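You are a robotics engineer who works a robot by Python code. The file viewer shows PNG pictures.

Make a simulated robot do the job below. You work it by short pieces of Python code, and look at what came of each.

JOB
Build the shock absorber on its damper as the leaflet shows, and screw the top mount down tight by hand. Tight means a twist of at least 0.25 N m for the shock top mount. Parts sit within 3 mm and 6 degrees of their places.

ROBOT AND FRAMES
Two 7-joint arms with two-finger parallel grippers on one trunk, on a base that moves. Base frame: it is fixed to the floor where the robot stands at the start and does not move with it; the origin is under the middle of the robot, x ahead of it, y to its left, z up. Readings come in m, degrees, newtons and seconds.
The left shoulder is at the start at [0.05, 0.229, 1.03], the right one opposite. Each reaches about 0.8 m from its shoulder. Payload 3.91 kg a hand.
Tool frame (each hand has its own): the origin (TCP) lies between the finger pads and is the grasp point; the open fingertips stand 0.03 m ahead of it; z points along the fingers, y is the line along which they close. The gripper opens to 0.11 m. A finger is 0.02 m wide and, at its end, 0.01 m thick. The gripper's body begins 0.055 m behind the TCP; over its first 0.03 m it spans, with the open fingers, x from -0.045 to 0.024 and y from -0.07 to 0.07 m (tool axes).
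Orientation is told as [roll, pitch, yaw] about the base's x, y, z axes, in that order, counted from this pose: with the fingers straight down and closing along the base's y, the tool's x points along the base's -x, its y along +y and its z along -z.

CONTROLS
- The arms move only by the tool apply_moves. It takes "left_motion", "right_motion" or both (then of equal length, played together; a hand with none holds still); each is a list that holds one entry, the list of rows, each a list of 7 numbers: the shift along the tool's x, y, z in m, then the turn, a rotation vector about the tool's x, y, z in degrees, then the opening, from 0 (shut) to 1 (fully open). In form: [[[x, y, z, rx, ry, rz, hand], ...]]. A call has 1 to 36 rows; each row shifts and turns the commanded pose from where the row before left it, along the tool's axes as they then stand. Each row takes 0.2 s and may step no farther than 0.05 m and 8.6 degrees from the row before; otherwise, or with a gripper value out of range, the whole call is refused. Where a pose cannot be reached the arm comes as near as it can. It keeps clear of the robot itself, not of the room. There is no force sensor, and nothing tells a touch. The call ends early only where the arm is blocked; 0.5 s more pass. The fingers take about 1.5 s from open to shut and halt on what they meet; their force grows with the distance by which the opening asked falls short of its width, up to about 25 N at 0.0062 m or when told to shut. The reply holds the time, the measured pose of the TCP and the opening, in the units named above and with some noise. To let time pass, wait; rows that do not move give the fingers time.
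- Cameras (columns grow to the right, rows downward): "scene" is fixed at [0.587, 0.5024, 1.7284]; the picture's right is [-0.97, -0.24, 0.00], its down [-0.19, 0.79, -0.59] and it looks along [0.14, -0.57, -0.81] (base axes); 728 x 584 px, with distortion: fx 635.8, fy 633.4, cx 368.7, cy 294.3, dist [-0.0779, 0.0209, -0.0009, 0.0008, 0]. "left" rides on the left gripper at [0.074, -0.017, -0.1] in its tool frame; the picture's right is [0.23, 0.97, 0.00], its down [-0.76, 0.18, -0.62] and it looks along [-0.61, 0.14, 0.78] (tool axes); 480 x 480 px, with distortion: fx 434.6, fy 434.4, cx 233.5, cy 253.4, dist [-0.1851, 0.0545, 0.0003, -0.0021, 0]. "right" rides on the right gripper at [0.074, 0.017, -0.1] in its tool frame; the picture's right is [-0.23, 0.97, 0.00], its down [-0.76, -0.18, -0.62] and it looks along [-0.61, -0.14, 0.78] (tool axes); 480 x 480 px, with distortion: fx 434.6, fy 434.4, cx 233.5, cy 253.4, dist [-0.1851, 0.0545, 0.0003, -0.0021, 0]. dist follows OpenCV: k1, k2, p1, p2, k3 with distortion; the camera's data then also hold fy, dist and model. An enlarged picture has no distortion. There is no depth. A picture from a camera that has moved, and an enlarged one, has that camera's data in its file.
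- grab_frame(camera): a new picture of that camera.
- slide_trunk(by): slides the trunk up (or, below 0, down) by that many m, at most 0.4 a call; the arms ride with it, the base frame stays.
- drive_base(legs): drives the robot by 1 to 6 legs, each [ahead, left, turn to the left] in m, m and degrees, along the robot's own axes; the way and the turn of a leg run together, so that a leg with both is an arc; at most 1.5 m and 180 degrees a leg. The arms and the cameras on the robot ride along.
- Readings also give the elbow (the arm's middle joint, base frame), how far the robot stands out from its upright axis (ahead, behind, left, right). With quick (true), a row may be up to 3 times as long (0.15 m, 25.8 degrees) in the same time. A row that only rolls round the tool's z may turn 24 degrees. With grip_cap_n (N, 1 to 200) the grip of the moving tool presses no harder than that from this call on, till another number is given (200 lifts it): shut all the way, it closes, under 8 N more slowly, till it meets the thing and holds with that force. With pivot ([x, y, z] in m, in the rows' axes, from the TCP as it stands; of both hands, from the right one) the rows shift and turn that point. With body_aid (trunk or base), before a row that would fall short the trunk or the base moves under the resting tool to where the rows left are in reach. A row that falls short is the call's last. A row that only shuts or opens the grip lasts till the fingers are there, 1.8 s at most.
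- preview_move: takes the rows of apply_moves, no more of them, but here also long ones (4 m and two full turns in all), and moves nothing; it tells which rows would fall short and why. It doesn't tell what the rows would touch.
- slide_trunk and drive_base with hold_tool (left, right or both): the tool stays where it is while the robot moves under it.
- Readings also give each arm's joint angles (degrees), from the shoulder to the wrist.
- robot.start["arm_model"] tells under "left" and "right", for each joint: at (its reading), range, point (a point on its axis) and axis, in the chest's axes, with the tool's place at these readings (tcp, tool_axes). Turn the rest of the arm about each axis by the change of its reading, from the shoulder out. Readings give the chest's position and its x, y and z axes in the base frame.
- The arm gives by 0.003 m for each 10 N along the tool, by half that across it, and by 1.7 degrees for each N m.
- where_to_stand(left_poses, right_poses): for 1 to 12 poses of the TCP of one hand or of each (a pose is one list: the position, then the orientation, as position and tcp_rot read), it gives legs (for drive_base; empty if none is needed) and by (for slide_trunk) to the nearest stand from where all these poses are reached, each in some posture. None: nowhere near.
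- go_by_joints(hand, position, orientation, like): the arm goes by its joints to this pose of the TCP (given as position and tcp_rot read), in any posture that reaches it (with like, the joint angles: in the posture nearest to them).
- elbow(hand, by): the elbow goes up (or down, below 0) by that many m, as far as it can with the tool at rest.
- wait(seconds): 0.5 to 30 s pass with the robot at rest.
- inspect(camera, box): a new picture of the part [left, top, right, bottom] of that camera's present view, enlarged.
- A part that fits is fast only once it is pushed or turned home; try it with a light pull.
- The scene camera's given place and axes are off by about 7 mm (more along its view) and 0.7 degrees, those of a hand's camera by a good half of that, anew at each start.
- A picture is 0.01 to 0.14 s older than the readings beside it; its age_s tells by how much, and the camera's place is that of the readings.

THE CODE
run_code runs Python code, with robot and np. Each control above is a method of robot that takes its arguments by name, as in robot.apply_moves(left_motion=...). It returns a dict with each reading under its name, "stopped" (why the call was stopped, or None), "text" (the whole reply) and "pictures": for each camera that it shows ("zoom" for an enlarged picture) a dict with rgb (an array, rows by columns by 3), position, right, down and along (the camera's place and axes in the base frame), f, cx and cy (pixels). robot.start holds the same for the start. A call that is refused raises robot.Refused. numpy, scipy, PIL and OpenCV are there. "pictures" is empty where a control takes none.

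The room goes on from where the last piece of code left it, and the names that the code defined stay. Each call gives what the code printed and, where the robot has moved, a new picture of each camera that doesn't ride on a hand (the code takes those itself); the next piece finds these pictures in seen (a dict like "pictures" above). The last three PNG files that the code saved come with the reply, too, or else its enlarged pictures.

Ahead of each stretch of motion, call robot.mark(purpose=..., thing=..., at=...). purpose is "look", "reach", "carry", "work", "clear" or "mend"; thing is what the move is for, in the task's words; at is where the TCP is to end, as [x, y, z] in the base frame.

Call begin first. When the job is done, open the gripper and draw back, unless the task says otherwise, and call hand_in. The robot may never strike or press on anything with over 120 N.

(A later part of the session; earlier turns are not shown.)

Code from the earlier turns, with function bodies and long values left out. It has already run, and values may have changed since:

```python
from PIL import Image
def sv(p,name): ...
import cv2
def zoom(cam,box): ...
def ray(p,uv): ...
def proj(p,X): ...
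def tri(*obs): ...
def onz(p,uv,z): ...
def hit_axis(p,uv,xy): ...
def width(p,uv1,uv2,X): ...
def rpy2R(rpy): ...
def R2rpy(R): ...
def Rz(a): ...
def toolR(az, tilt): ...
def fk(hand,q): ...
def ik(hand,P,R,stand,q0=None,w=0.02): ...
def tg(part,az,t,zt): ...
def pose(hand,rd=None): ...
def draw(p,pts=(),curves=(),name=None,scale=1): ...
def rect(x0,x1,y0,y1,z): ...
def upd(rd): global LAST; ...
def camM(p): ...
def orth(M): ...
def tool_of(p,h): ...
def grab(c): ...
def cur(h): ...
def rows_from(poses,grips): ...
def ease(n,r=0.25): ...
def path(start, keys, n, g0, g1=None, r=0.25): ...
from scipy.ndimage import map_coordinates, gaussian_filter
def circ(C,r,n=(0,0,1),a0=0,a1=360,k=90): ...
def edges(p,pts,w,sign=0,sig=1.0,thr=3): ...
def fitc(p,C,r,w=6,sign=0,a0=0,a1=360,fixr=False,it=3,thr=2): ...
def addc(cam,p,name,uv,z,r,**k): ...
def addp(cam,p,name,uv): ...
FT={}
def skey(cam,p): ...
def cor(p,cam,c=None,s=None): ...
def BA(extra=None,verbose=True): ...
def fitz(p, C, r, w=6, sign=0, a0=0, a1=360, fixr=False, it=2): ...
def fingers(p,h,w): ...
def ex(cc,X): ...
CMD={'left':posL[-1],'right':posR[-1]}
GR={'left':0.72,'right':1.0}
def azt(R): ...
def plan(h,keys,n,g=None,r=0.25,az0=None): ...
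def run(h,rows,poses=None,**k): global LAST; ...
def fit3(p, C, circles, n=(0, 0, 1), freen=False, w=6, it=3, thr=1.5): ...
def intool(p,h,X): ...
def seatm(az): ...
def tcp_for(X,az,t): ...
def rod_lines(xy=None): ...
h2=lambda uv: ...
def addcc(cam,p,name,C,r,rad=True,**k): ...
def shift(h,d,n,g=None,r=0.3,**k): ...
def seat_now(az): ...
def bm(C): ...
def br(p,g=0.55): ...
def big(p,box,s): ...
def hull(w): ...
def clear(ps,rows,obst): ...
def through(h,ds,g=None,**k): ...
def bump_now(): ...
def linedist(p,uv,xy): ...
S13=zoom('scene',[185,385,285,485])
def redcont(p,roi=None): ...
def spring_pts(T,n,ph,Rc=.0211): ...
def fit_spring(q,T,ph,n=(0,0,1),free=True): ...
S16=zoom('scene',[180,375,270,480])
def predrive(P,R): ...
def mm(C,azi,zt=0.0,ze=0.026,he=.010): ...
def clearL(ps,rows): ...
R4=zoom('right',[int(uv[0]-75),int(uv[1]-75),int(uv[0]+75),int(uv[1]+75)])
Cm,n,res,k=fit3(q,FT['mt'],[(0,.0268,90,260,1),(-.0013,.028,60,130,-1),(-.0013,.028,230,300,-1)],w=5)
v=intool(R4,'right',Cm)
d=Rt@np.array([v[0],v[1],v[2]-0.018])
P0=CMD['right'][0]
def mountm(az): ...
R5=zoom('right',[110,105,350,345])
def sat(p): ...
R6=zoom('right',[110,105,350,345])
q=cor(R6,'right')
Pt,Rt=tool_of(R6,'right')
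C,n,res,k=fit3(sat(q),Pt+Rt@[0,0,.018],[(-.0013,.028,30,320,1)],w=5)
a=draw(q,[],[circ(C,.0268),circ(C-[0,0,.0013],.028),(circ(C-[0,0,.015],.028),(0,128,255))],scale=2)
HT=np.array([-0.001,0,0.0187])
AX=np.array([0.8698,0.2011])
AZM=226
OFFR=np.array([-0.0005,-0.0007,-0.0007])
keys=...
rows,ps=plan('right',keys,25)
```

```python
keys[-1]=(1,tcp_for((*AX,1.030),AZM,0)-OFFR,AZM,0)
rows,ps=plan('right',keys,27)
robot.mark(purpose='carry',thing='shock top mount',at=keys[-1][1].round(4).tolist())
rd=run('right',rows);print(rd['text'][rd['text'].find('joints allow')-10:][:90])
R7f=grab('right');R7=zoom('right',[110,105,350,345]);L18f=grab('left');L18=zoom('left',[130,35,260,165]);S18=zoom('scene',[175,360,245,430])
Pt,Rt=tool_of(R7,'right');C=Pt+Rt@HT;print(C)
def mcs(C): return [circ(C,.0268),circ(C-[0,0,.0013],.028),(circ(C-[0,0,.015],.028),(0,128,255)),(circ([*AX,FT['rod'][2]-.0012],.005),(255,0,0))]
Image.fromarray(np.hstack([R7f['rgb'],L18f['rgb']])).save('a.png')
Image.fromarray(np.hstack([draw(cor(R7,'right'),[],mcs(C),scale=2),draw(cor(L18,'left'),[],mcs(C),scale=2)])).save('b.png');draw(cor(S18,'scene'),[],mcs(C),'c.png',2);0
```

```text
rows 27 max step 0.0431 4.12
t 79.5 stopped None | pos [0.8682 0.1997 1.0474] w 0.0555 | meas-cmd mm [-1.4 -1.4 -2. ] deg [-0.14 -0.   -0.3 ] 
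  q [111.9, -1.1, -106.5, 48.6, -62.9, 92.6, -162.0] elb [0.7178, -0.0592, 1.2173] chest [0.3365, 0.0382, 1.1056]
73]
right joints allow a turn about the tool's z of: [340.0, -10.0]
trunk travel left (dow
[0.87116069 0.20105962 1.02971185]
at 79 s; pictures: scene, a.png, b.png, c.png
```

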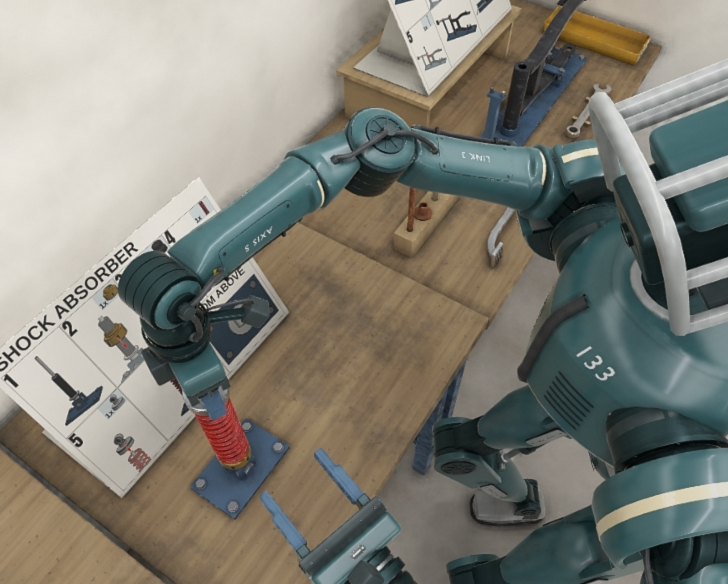

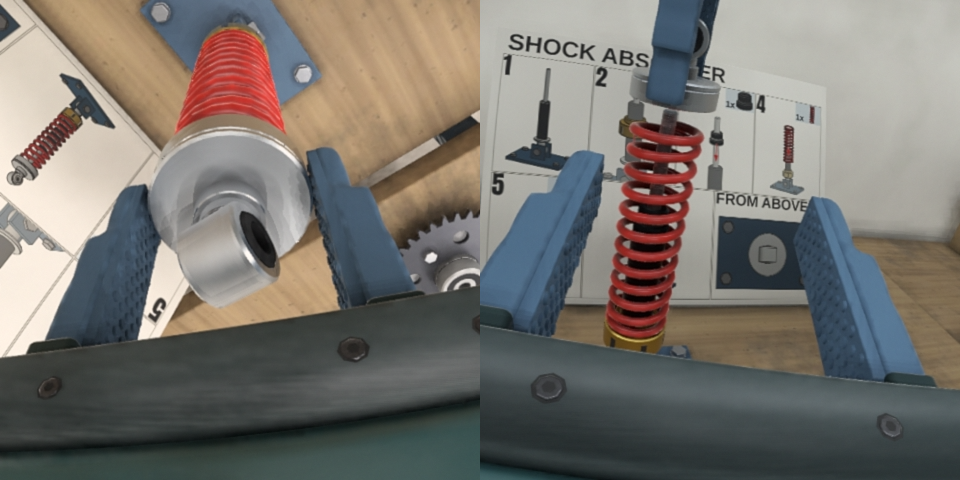

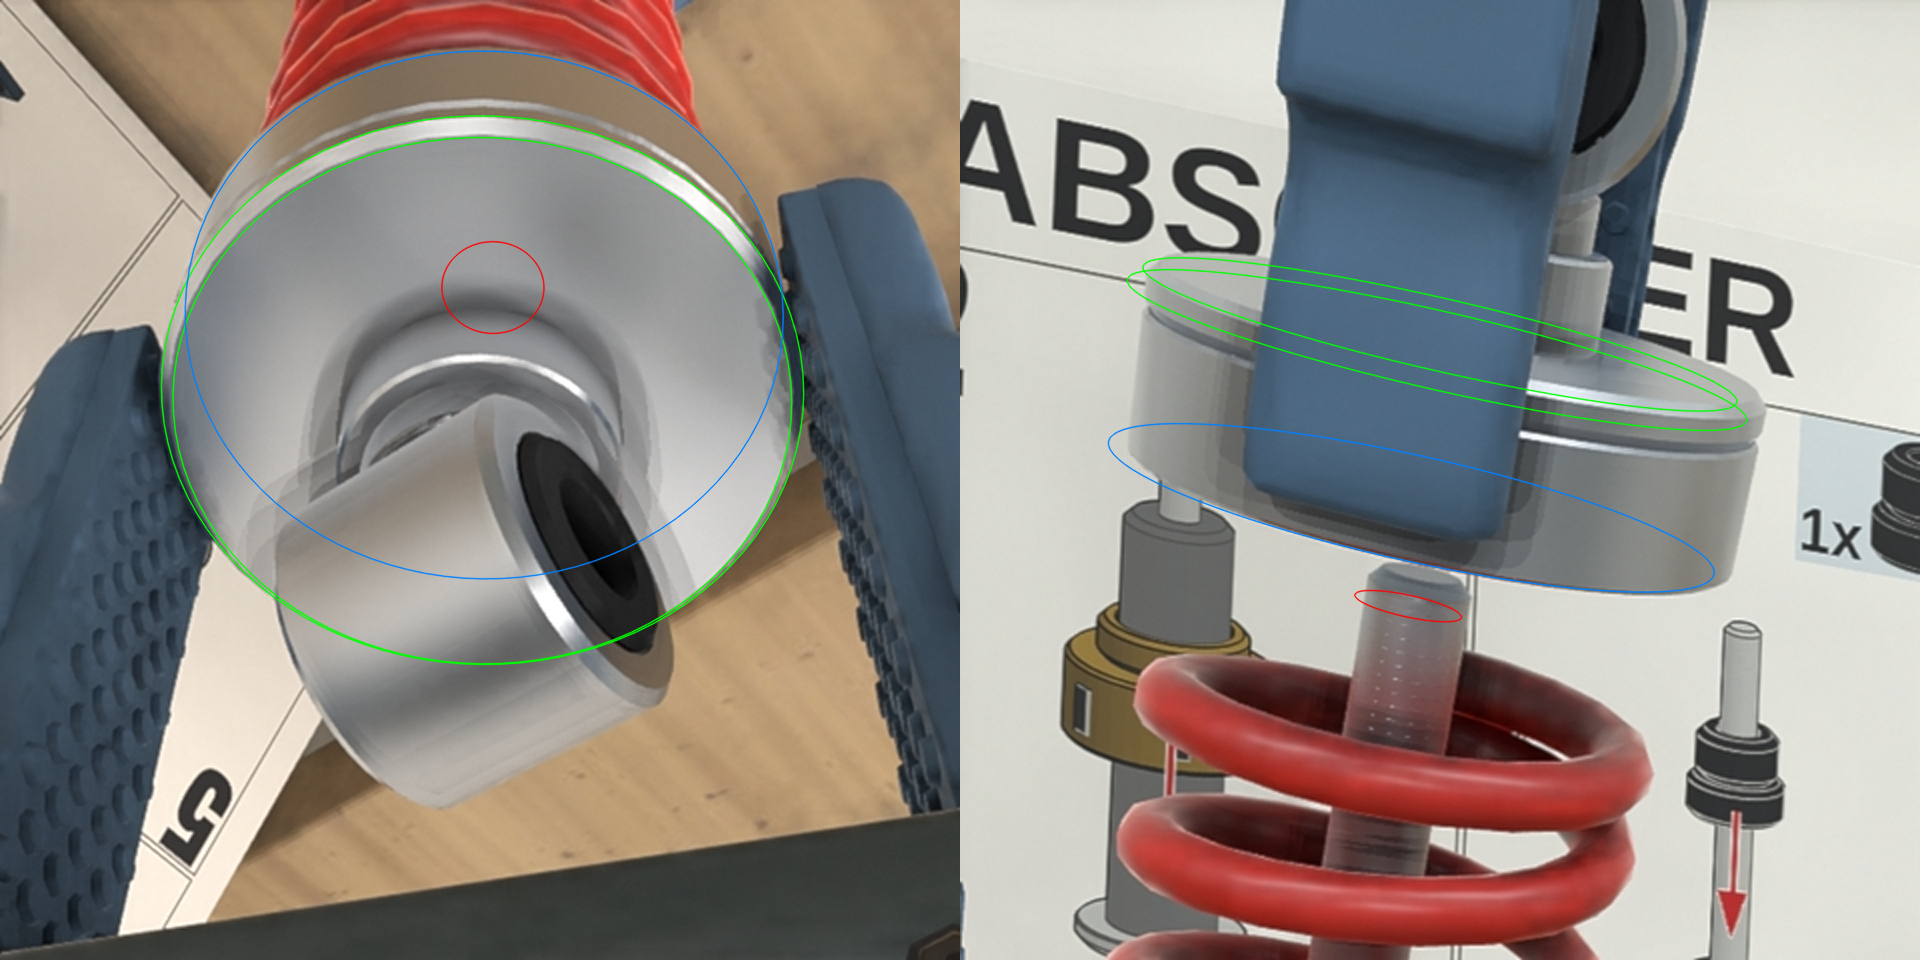

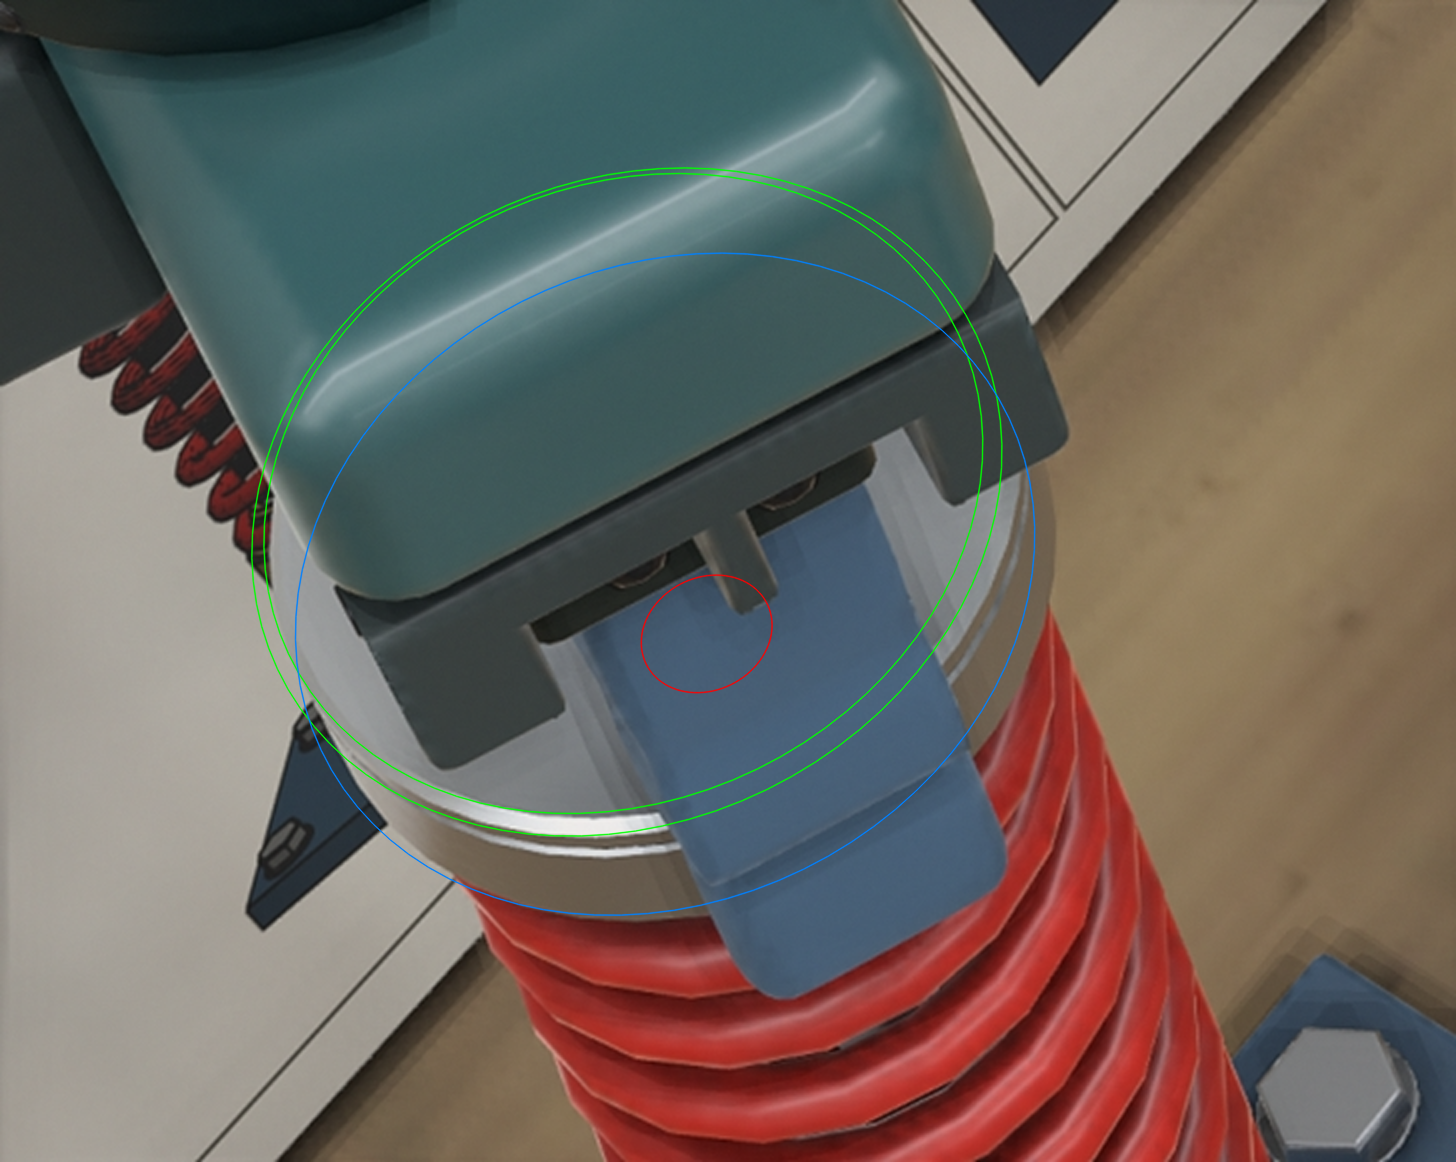

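```python
def fit_sil(p,xy,r,z0,z1,w=8,sign=0):
    o=p['position'];xy=np.array(xy,float)
    for it in range(3):
        dh=xy-o[:2];L=np.linalg.norm(dh);dh/=L;lat=np.array([-dh[1],dh[0]]);res=[]
        for s in (1,-1):
            t=xy+s*lat*r*np.sqrt(1-(r/L)**2)-dh*r*r/L
            pts=np.array([[*t,z] for z in np.linspace(z0,z1,25)]);e=edges(p,pts,w if it==0 else 3,0,thr=1)
            an=[np.arctan2(ray(p,u)[1][:2]@lat,ray(p,u)[1][:2]@dh) for u in e];res.append(np.median(an))
        xy=xy+lat*L*np.mean(res);r=L*np.sin((res[0]-res[1])/2)
    return xy,r,lat
ql=cor(L18,'left');qs=cor(S18,'scene');qr=cor(R7,'right')
xr,rr_,lat=fit_sil(ql,AX+[-.0005,-.0007],.005,1.001,1.0065,w=4);print('rod',xr,rr_)
xm,rm_,lat=fit_sil(ql,C[:2]+[-.001,-.0015],.028,1.017,1.024,w=5);print('mount',xm,rm_,'lat',lat,'mount-rod mm',(xm-xr)@lat*1000)
Cs,_,res,k=fitc(qs,C+[-.001,-.001,-.0013],.028,sign=-1,w=8,a0=70,a1=118,fixr=True);print('scene chamfer',Cs,res)
Cs,n_,res,k=fit3(qs,C+[-.001,-.001,0],[(-.0013,.028,75,118,-1),(0,.0268,75,118,1),(-.0013,.028,165,215,-1),(-.015,.028,100,125,0),(-.015,.028,160,180,0),(-.0013,.028,20,50,0)],w=6);print('scene3',Cs,res,k)
R7b=zoom('right',[135,0,325,100]);qb=cor(R7b,'right')
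Image.fromarray(draw(qb,[FT[n] for n in 'ABCD'],[circ([*AX,.8175],.025),circ([*AX,.836],.025)],scale=2)).save('a.png')
draw(qs,[],mcs(Cs),'b.png',2);0
```

```text
rod [0.8693135  0.20041972] 0.004884227464812452
mount [0.87025013 0.19969013] 0.027929118623855272 lat [0.56484034 0.82520021] mount-rod mm -0.07300817894229342
scene chamfer [0.86970334 0.20078573 1.02841185] 0.036
scene3 [0.86823827 0.20233471 1.03296252] 0.104 109
at 79 s; pictures: a.png, b.png
```

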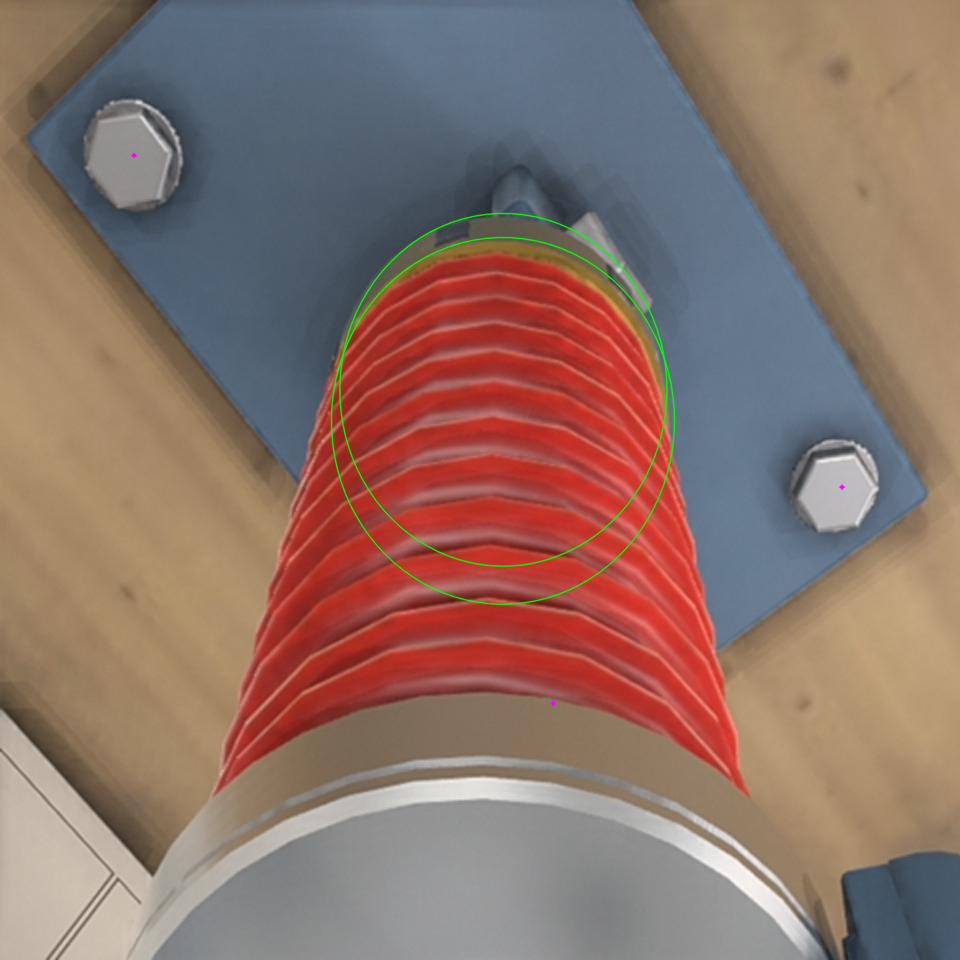

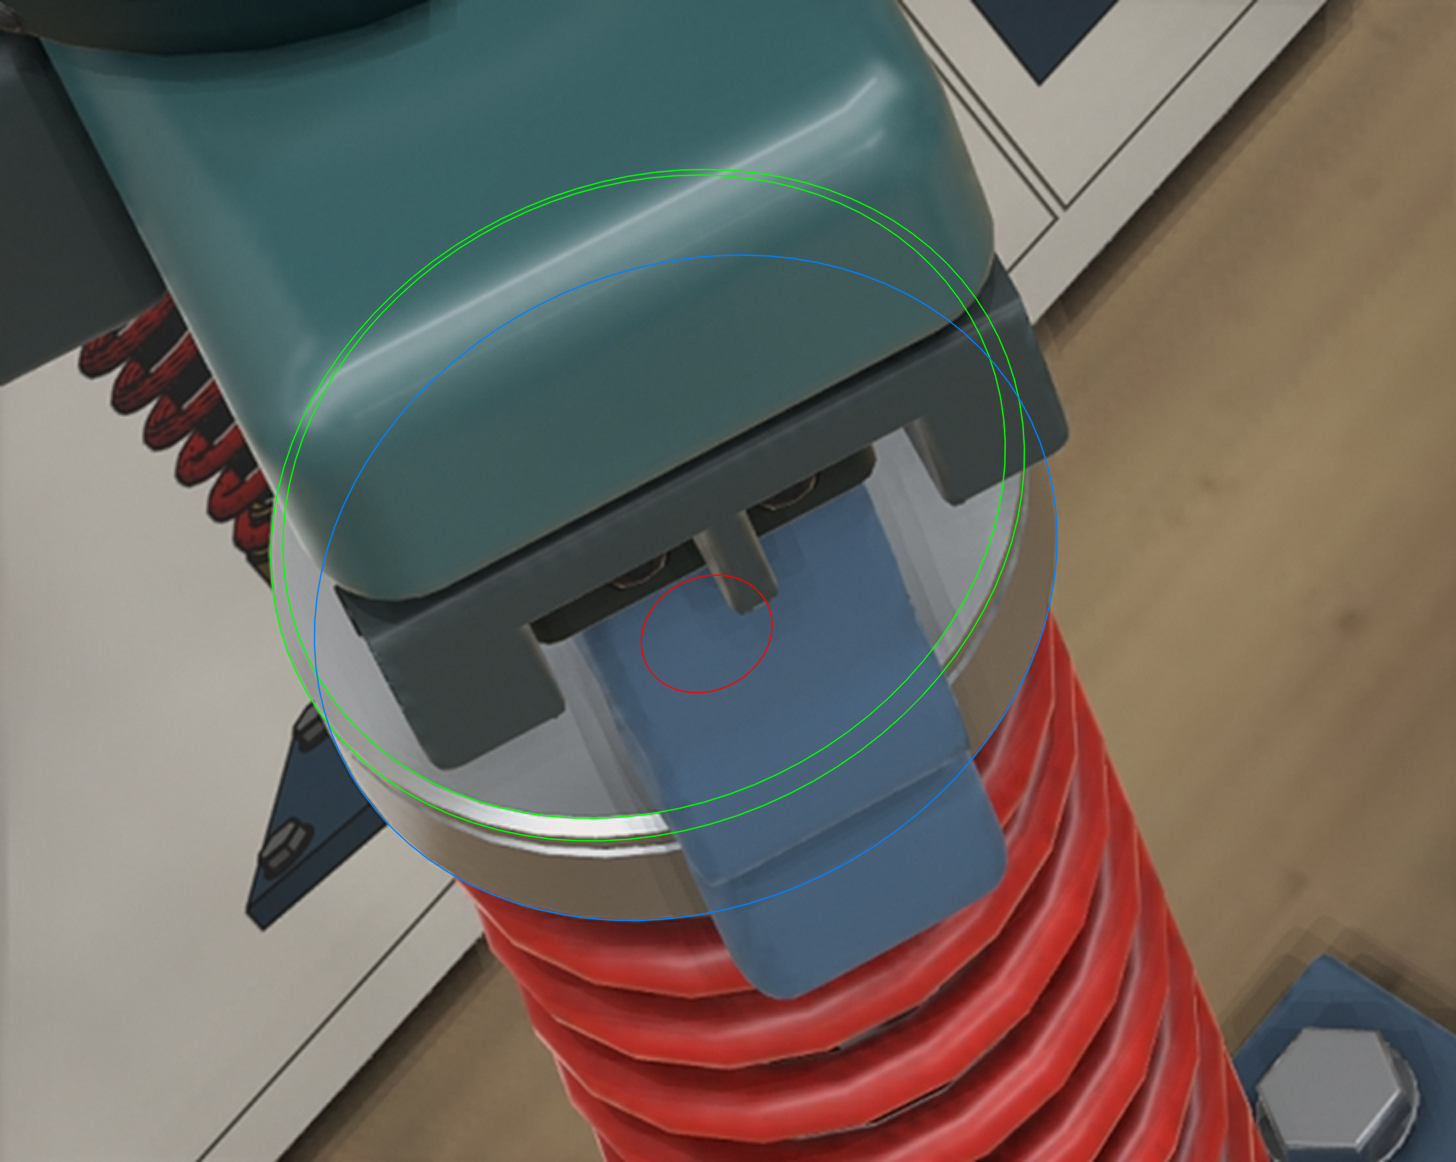

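```python
def ztop_edge(p,xy,z,r,az,span=40,w=8,sign=0):
    C,r,res,k=fitz(p,[*xy,z],r,w=w,sign=sign,a0=az-span,a1=az+span,fixr=True);return C[2],res,k
LAZ=145.6
zr=ztop_edge(ql,xr,1.0088,.0037,LAZ-180,45,w=4);print('rod top (far edge)',zr)
zb=ztop_edge(ql,xr+[.0008,-.0006],1.0147,.028,LAZ+35,20,w=5);print('skirt bottom',zb)
zc=ztop_edge(ql,xr+[.0008,-.0006],1.0284,.028,LAZ+35,15,w=3,sign=0);print('chamfer low',zc)
q9=cor(S16,'scene');Ct,rt,res,k=fitc(q9,FT['rod']-[0,0,.0012],.005,sign=-1,w=5,a0=-130,a1=40);print('scene rod',Ct,rt,res)
Ct2,rt2,res,k=fitc(q9,FT['rod'],.0037,sign=0,w=2.5);print('scene rod flat',Ct2,rt2,res)
xs,rs,lat=fit_sil(cor(S13,'scene'),AX,.005,.95,1.0,w=4);print('scene rod sil',xs,rs)
o=qs['position'];
for zt in (FT['rod'][2]+zb[0]+.015-zr[0],FT['rod'][2]+zc[0]+.0013-zr[0]):
    X=o+(Cs-o)*(zt-o[2])/(Cs[2]-o[2]);print(zt,X,'offset mm',(X[:2]-Ct[:2])*1000)
cs=[(circ([*xr,zr[0]],.0037),(255,0,0)),(circ([*xr,zr[0]-.0012],.005),(255,0,0)),circ([*(xr+[.0008,-.0006]),zb[0]],.028),circ([*(xr+[.0008,-.0006]),zc[0]],.028)]
a=draw(ql,[],cs,scale=3)[300:1100,200:1300];Image.fromarray(a).save('a.png')
Image.fromarray(draw(q9,[],[circ(Ct,rt),(circ(Ct2,rt2),(255,0,0))],scale=6)[550:1000,1450:1900]).save('b.png')
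```

```text
rod top (far edge) (np.float64(1.0091650545428859), 0.248, 90)
skirt bottom (np.float64(1.0147483426644712), 0.147, 90)
chamfer low (np.float64(1.0286459938552652), 0.014, 34)
scene rod [0.87020602 0.20052478 1.00582985] 0.004931408023458253 0.003
scene rod flat [0.87031143 0.20047704 1.00702985] 0.0042105045716572575 0.095
scene rod sil [0.86973899 0.20104309] 0.004861626672884445
1.0276131402288542 [0.87038203 0.20003345 1.02761314] offset mm [ 0.17601199 -0.49133859]
1.0278107914196484 [0.87030282 0.20011847 1.02781079] offset mm [ 0.09680321 -0.40631049]
at 79 s; pictures: a.png, b.png
```

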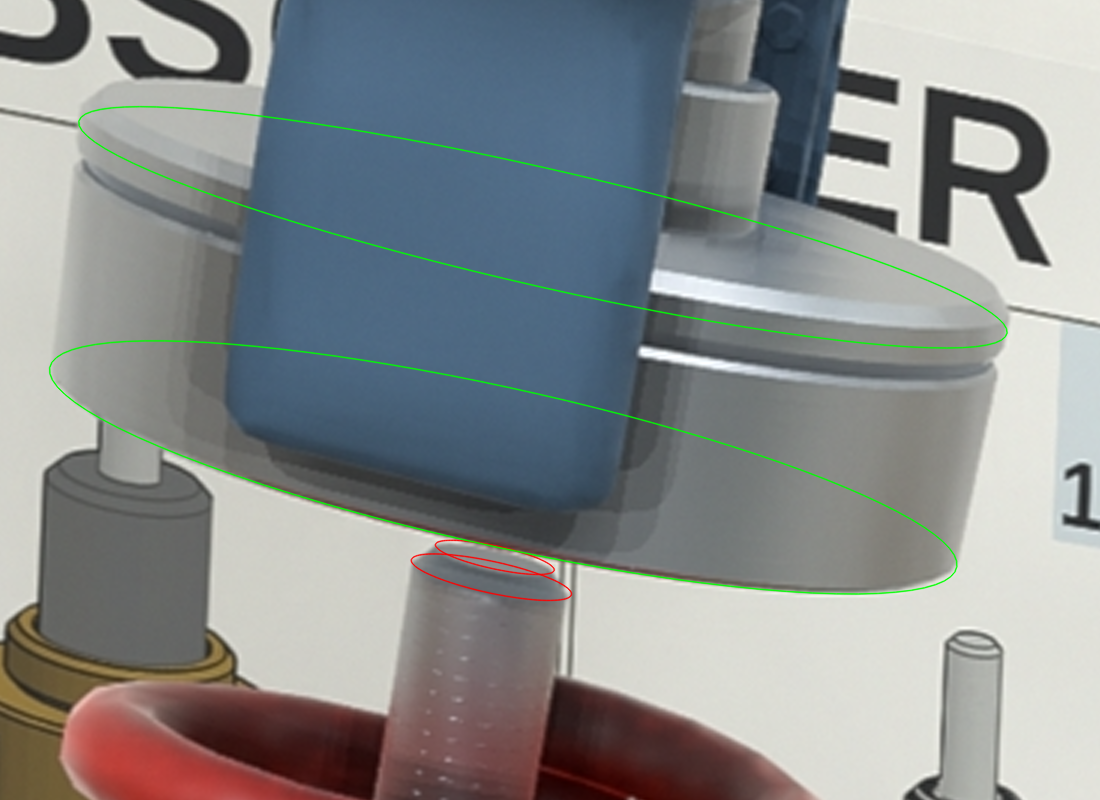

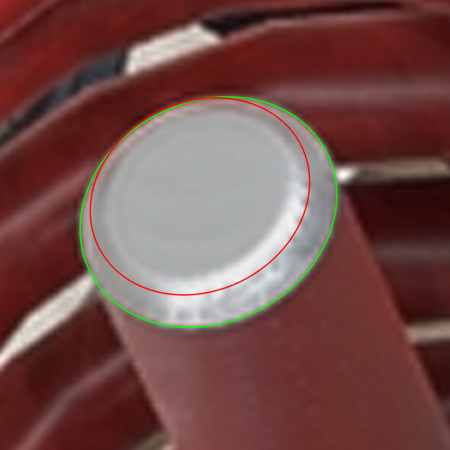

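```python
REF=zoom('left',[125,50,265,190])
def gray(p): return cv2.cvtColor(p['rgb'],cv2.COLOR_RGB2GRAY).astype(np.float32)
def tmatch(a,b,box,m=40):
    x0,y0,x1,y1=box;X0=max(0,x0-m);Y0=max(0,y0-m)
    r=cv2.matchTemplate(b[Y0:y1+m,X0:x1+m],a[y0:y1,x0:x1],cv2.TM_CCOEFF_NORMED);j,i=np.unravel_index(r.argmax(),r.shape)
    sub=lambda l,c,h:0.5*(l-h)/(l-2*c+h)
    dx=sub(*r[j,i-1:i+2]) if 0<i<r.shape[1]-1 else 0;dy=sub(*r[j-1:j+2,i]) if 0<j<r.shape[0]-1 else 0
    return np.array([X0+i+dx-x0,Y0+j+dy-y0]),round(float(r.max()),2)
QREF=cor(REF,'left')
def side(zguess,save='a.png',az=(20,55)):
    p=zoom('left',[125,50,265,190]);sh,c=tmatch(gray(REF),gray(p),(70,370,270,460),18);sb,cb=tmatch(gray(REF),gray(p),(385,200,470,380),18)
    q=dict(QREF);q['rgb']=p['rgb'];q['cx']=QREF['cx']+sh[0];q['cy']=QREF['cy']+sh[1]
    C,r,res,k=fitz(q,[*xm,zguess],.028,w=10,sign=0,a0=LAZ+az[0],a1=LAZ+az[1],fixr=True,it=3)
    print('skirt bottom rel. rod tip mm',round((C[2]-1.0090)*1000,2),res,k,'| spring shift px',sh.round(1),c,'bg',sb.round(1),cb)
    draw(q,[],[circ(C,.028,a0=LAZ-90,a1=LAZ+90)],save,2);return C[2],p
z0,_=side(1.0147)
robot.mark(purpose='carry',thing='shock top mount',at=(CMD['right'][0]-[0,0,.019]).round(4).tolist())
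rd=through('right',[[0,0,-d] for d in (.002,.006,.010,.0125,.0145,.016,.0175,.019)])
z1,p1=side(1.0147-.017);print('moved',z0-z1)
R8=zoom('right',[110,105,350,345]);print('in hand',tmatch(gray(R7),gray(R8),(140,150,350,410),15));sv(R8,'b.png')
```

```text
skirt bottom rel. rod tip mm 5.74 0.151 90 | spring shift px [ 0. -0.] 1.0 bg [-0. -0.] 1.0
t 81.4 stopped None | pos [0.8694 0.2021 1.0287] w 0.0555 | meas-cmd mm [-0.2  1.  -1.7] deg [-0.14 -0.   -0.3 ] 
  q [110.4, -0.5, -106.9, 50.3, -63.7, 90.6, -161.2] elb [0.7242, -0.0614, 1.2091] chest [0.3365, 0.0382, 1.1055]
skirt bottom rel. rod tip mm -12.31 0.171 90 | spring shift px [ 0.4 -0.9] 0.98 bg [ 0.6 -0.6] 0.99
moved 0.018050015895002103
in hand (array([0.18988395, 0.14730705]), 0.94)
at 81 s; pictures: scene, a.png, b.png
```

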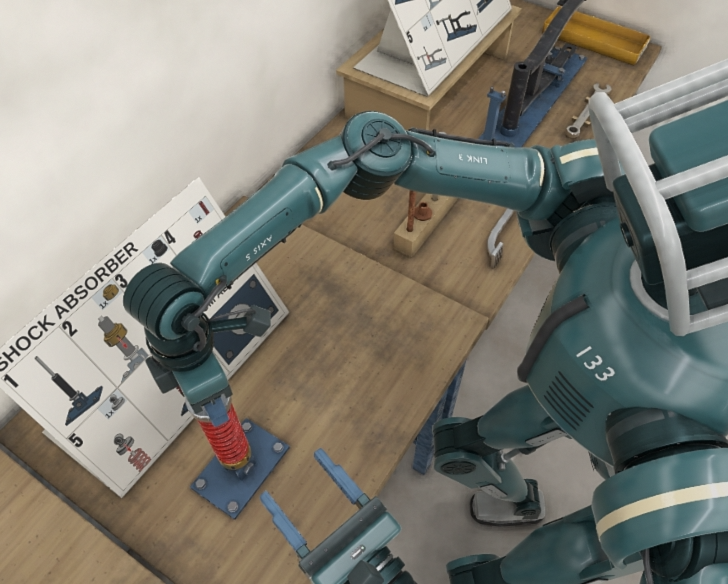

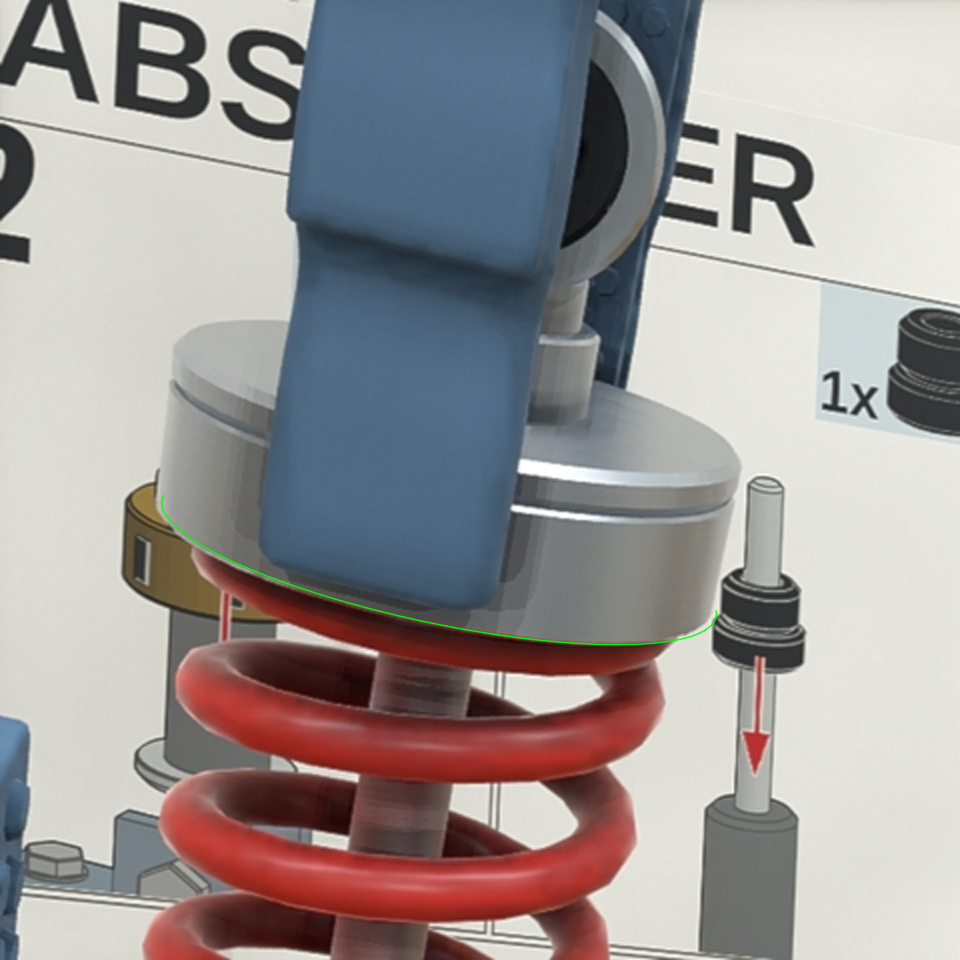

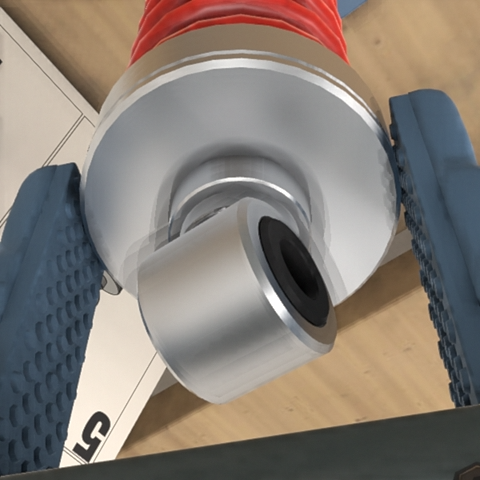

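```python
def screw(angs,dzs,piv,g=None,**k):
    # cumulative clockwise angles and cumulative descents, about the vertical through piv (tool frame)
    P,R=CMD['right'];c=P+R@np.array(piv);g=GR['right'] if g is None else g
    poses=[(P,R)]+[(c+Rz(-a)@(P-c)-[0,0,dz],Rz(-a)@R) for a,dz in zip(angs,dzs)]
    return run('right',rows_from(poses,[g]*len(angs)),**k)
robot.mark(purpose='work',thing='shock top mount',at=(CMD['right'][0]-[0,0,.0025]).round(4).tolist())
angs=np.cumsum([3,6]+[8.5]*9+[4.5]);dzs=np.minimum(np.arange(1,13)*.0006,.0025)
rd=screw(angs,dzs,[-.001,0,0])
z2,p2=side(z1-.001,az=(-25,25));print('moved',z1-z2,angs[-1])
R9=zoom('right',[110,105,350,345]);print('in hand',tmatch(gray(R7),gray(R9),(140,150,350,410),15));sv(R9,'b.png')
```

```text
t 84.1 stopped None | pos [0.8686 0.2007 1.025 ] w 0.0555 | meas-cmd mm [-1.  -1.8 -2.9] deg [-0.35 -0.08  0.1 ] 
  q [113.6, -2.1, -115.2, 50.2, -55.7, 87.2, -73.4] elb [0.7163, -0.0572, 1.2187] chest [0.3366, 0.038, 1.1054]
Traceback (most recent call last):
  File "code60", line 10, in <module>
    z2,p2=side(z1-.001,az=(-25,25));print('moved',z1-z2,angs[-1])
          ~~~~^^^^^^^^^^^^^^^^^^^^^
  File "code59", line 14, in side
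    C,r,res,k=fitz(q,[*xm,zguess],.028,w=10,sign=0,a0=LAZ+az[0],a1=LAZ+az[1],fixr=True,it=3)
              ~~~~^^^^^^^^^^^^^^^^^^^^^^^^^^^^^^^^^^^^^^^^^^^^^^^^^^^^^^^^^^^^^^^^^^^^^^^^^^
  File "code16", line 44, in fitz
    e=edges(p,circ(C,r,a0=a0,a1=a1),w if k==0 else 3,sign,thr=1.5);RY=[ray(p,u) for u in e];o_=RY[0][0];D=np.array([d for _,d in RY])
                                                                                               ~~^^^
IndexError: list index out of range
at 84 s; pictures: scene, 201_zoom.png
```

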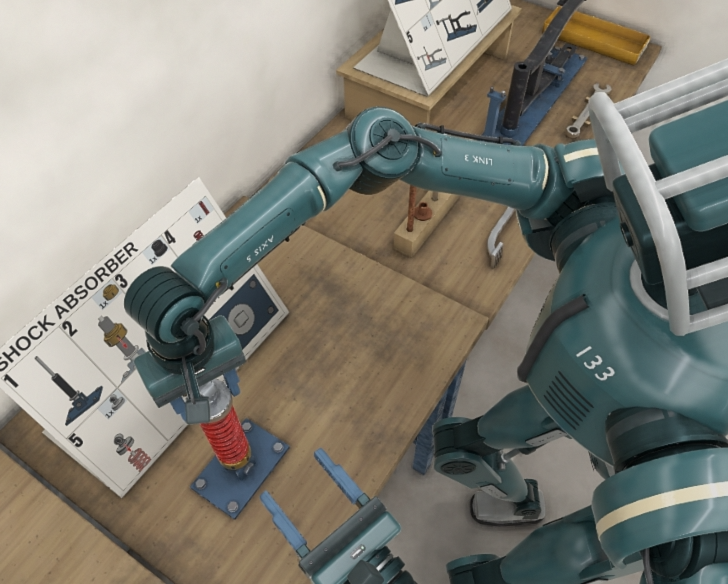

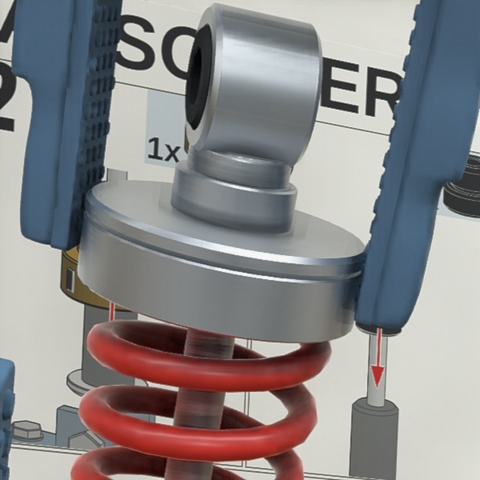

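```python
def side(zguess,save='a.png',az=(-40,40),span=.006):
    p=zoom('left',[125,50,265,190]);sh,c=tmatch(gray(REF),gray(p),(70,390,270,460),18);sb,cb=tmatch(gray(REF),gray(p),(5,10,100,90),5)
    sb2,cb2=tmatch(gray(REF),gray(p),(340,410,440,470),8)
    q=dict(QREF);q['rgb']=p['rgb'];q['cx']=QREF['cx']+sb2[0];q['cy']=QREF['cy']+sb2[1]
    im=gaussian_filter(p['rgb'].astype(float),(1,1,0));gy=np.linalg.norm(np.gradient(im,axis=0),axis=2)
    zs=np.arange(zguess-span,zguess+span,.00005);sc=[]
    for z in zs:
        uv=proj(q,circ([*xm,z],.028,a0=LAZ+az[0],a1=LAZ+az[1]));sc.append(np.median(map_coordinates(gy,[uv[:,1],uv[:,0]],order=1)))
    z=zs[np.argmax(gaussian_filter(np.array(sc),2))]
    print('skirt bottom rel. rod tip mm',round((z-1.0090)*1000,2),'score',round(max(sc),1),'| spring shift px',sh.round(1),c,'bg',sb2.round(1),cb2)
    draw(q,[],[circ([*xm,z],.028,a0=LAZ-90,a1=LAZ+90)],save,2);return z,p
z2,p2=side(z1-.003,span=.004);print('moved',z1-z2,angs[-1])
R9=zoom('right',[110,105,350,345]);print('in hand',tmatch(gray(R7),gray(R9),(140,150,350,410),15));sv(R9,'b.png')
```

```text
skirt bottom rel. rod tip mm -16.31 score 36.2 | spring shift px [ 0.1 -0.4] 0.99 bg [ 0.  -0.2] 1.0
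moved 0.004000000000000337 90.0
in hand (array([-0.60460305, -0.97437029]), 0.75)
at 84 s; pictures: a.png, b.png
```

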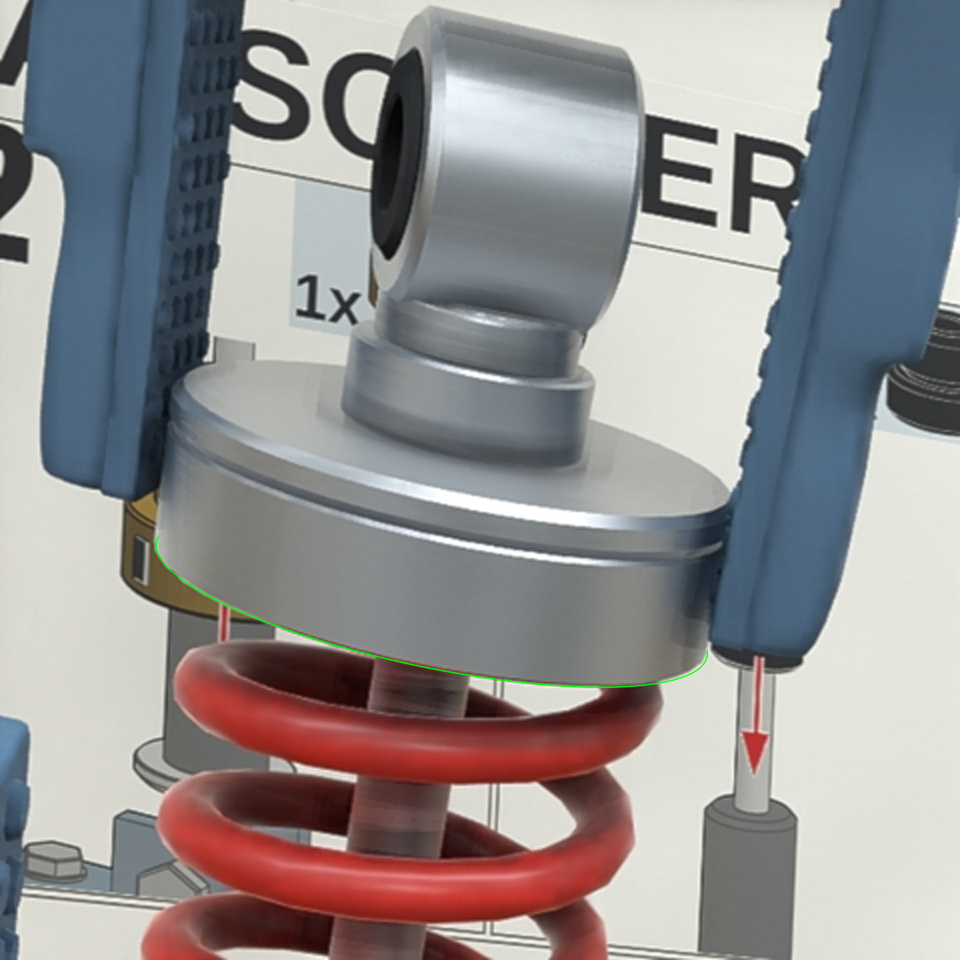

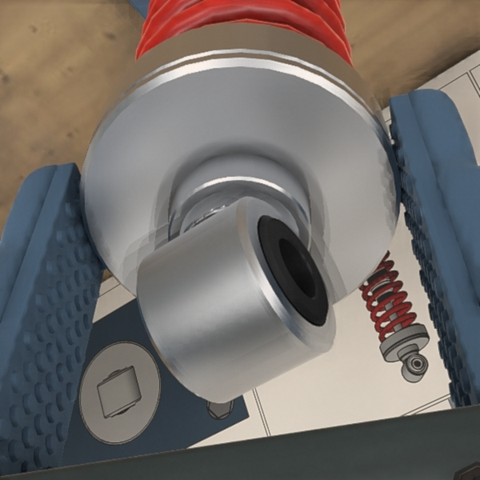

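```python
robot.mark(purpose='work',thing='shock top mount',at=(CMD['right'][0]-[0,0,.0025]).round(4).tolist())
angs=np.cumsum([4]+[8.5]*13+[5.5]);dzs=np.minimum(np.arange(1,16)*.0005,.0025)
rd=screw(angs,dzs,[-.001,0,0])
z3,p3=side(z2-.002,span=.004,az=(-10,50));print('moved',z2-z3,angs[-1])
R10=zoom('right',[110,105,350,345]);print('in hand',tmatch(gray(R9),gray(R10),(240,200,345,340),15));sv(R10,'b.png')
```

```text
t 87.5 stopped None | pos [0.8694 0.2009 1.0258] w 0.0555 | meas-cmd mm [-1.9 -1.2  0.4] deg [-0.07 -0.12 -0.1 ] 
  q [118.1, -4.4, -125.9, 50.2, -44.3, 83.0, 43.2] elb [0.7037, -0.0497, 1.2375] chest [0.3368, 0.0367, 1.1021]
skirt bottom rel. rod tip mm -16.76 score 42.2 | spring shift px [-0.1  0.3] 0.99 bg [0.1 0.3] 1.0
moved 0.0004500000000006166 120.0
in hand (array([-1.30422351, -2.51217401]), 0.76)
at 87 s; pictures: scene, a.png, b.png
```

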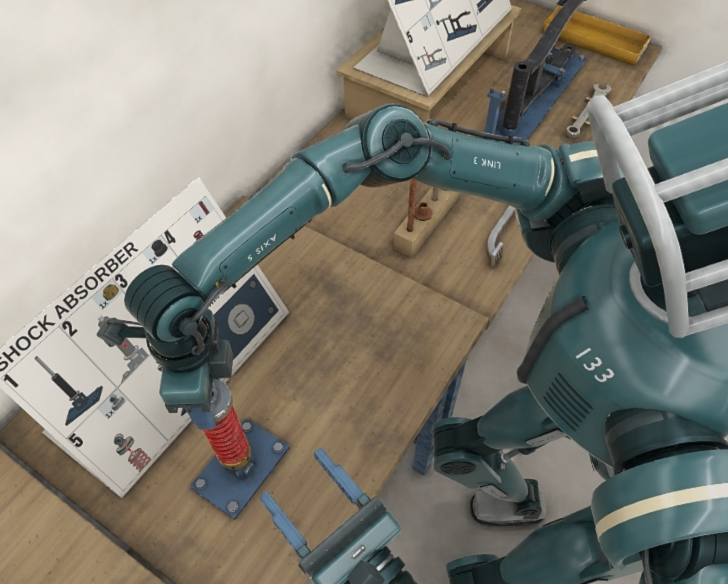

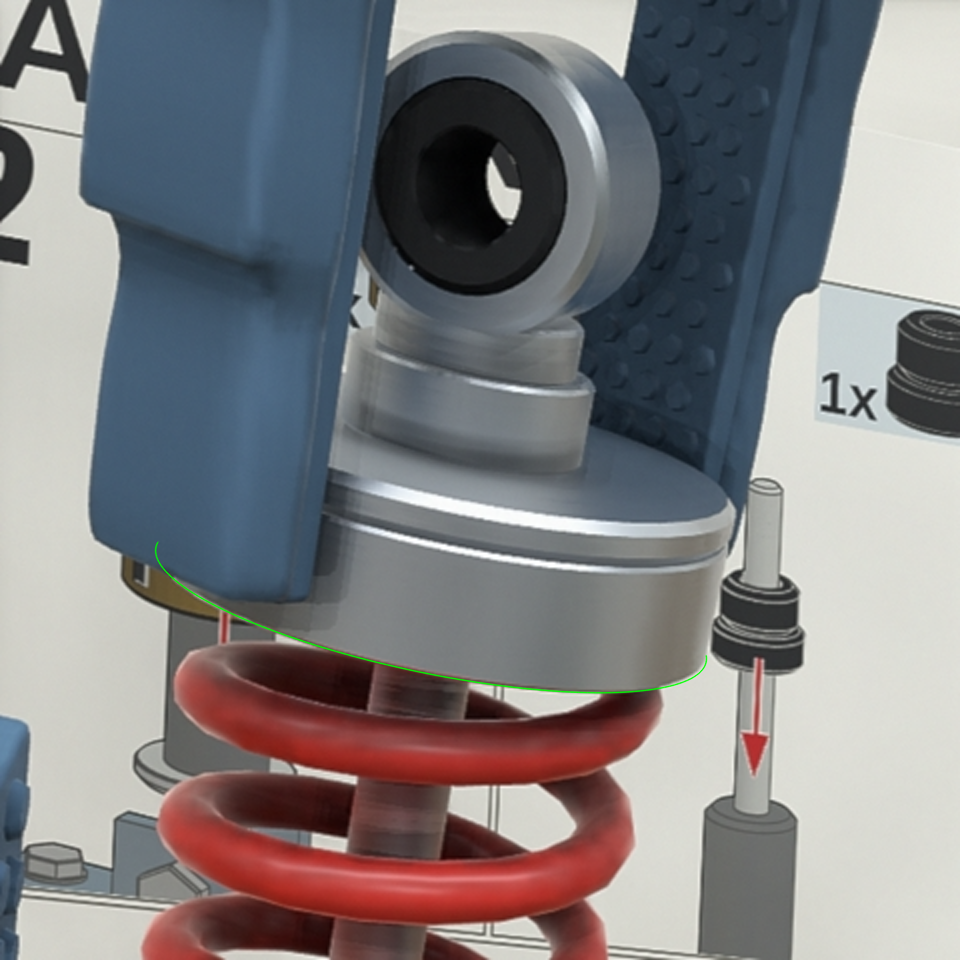

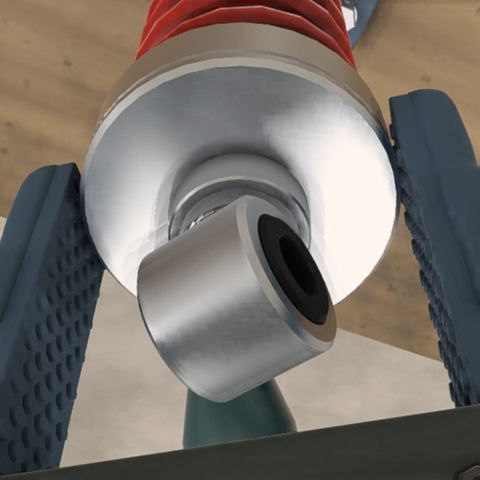

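```python
robot.mark(purpose='work',thing='shock top mount',at=(CMD['right'][0]-[0,0,.0005]).round(4).tolist())
angs=np.cumsum([4]+[8.5]*13+[5.5]);dzs=angs/360*.0012
rd=screw(angs,dzs,[-.001,0,0])
z4,p4=side(z3-.0005,span=.002,az=(-50,10));print('moved',z3-z4,angs[-1],azt(CMD['right'][1]))
R11=zoom('right',[110,105,350,345]);print('in hand',tmatch(gray(R10),gray(R11),(240,200,345,340),15));sv(R11,'b.png')
print(rd['text'][rd['text'].find('joints allow')-10:][:70])
```

```text
t 90.8 stopped None | pos [0.8692 0.1993 1.0253] w 0.0555 | meas-cmd mm [-0.9 -1.5  0.3] deg [-0.22 -0.05 -0.2 ] 
  q [119.4, -5.6, -130.0, 50.4, -40.1, 81.7, 162.0] elb [0.6973, -0.0449, 1.2424] chest [0.3363, 0.0384, 1.1049]
skirt bottom rel. rod tip mm -15.91 score 23.0 | spring shift px [-0.8  0.1] 0.99 bg [-0.8  6.6] 1.0
moved -0.0008499999999996843 120.0 (np.float64(-104.0000000000003), np.float64(5.756850888451444e-15))
in hand (array([-0.26979923, -0.59670573]), 0.97)
24]
right joints allow a turn about the tool's z of: [10.0, -340.0]
tr
at 91 s; pictures: scene, a.png, b.png
```

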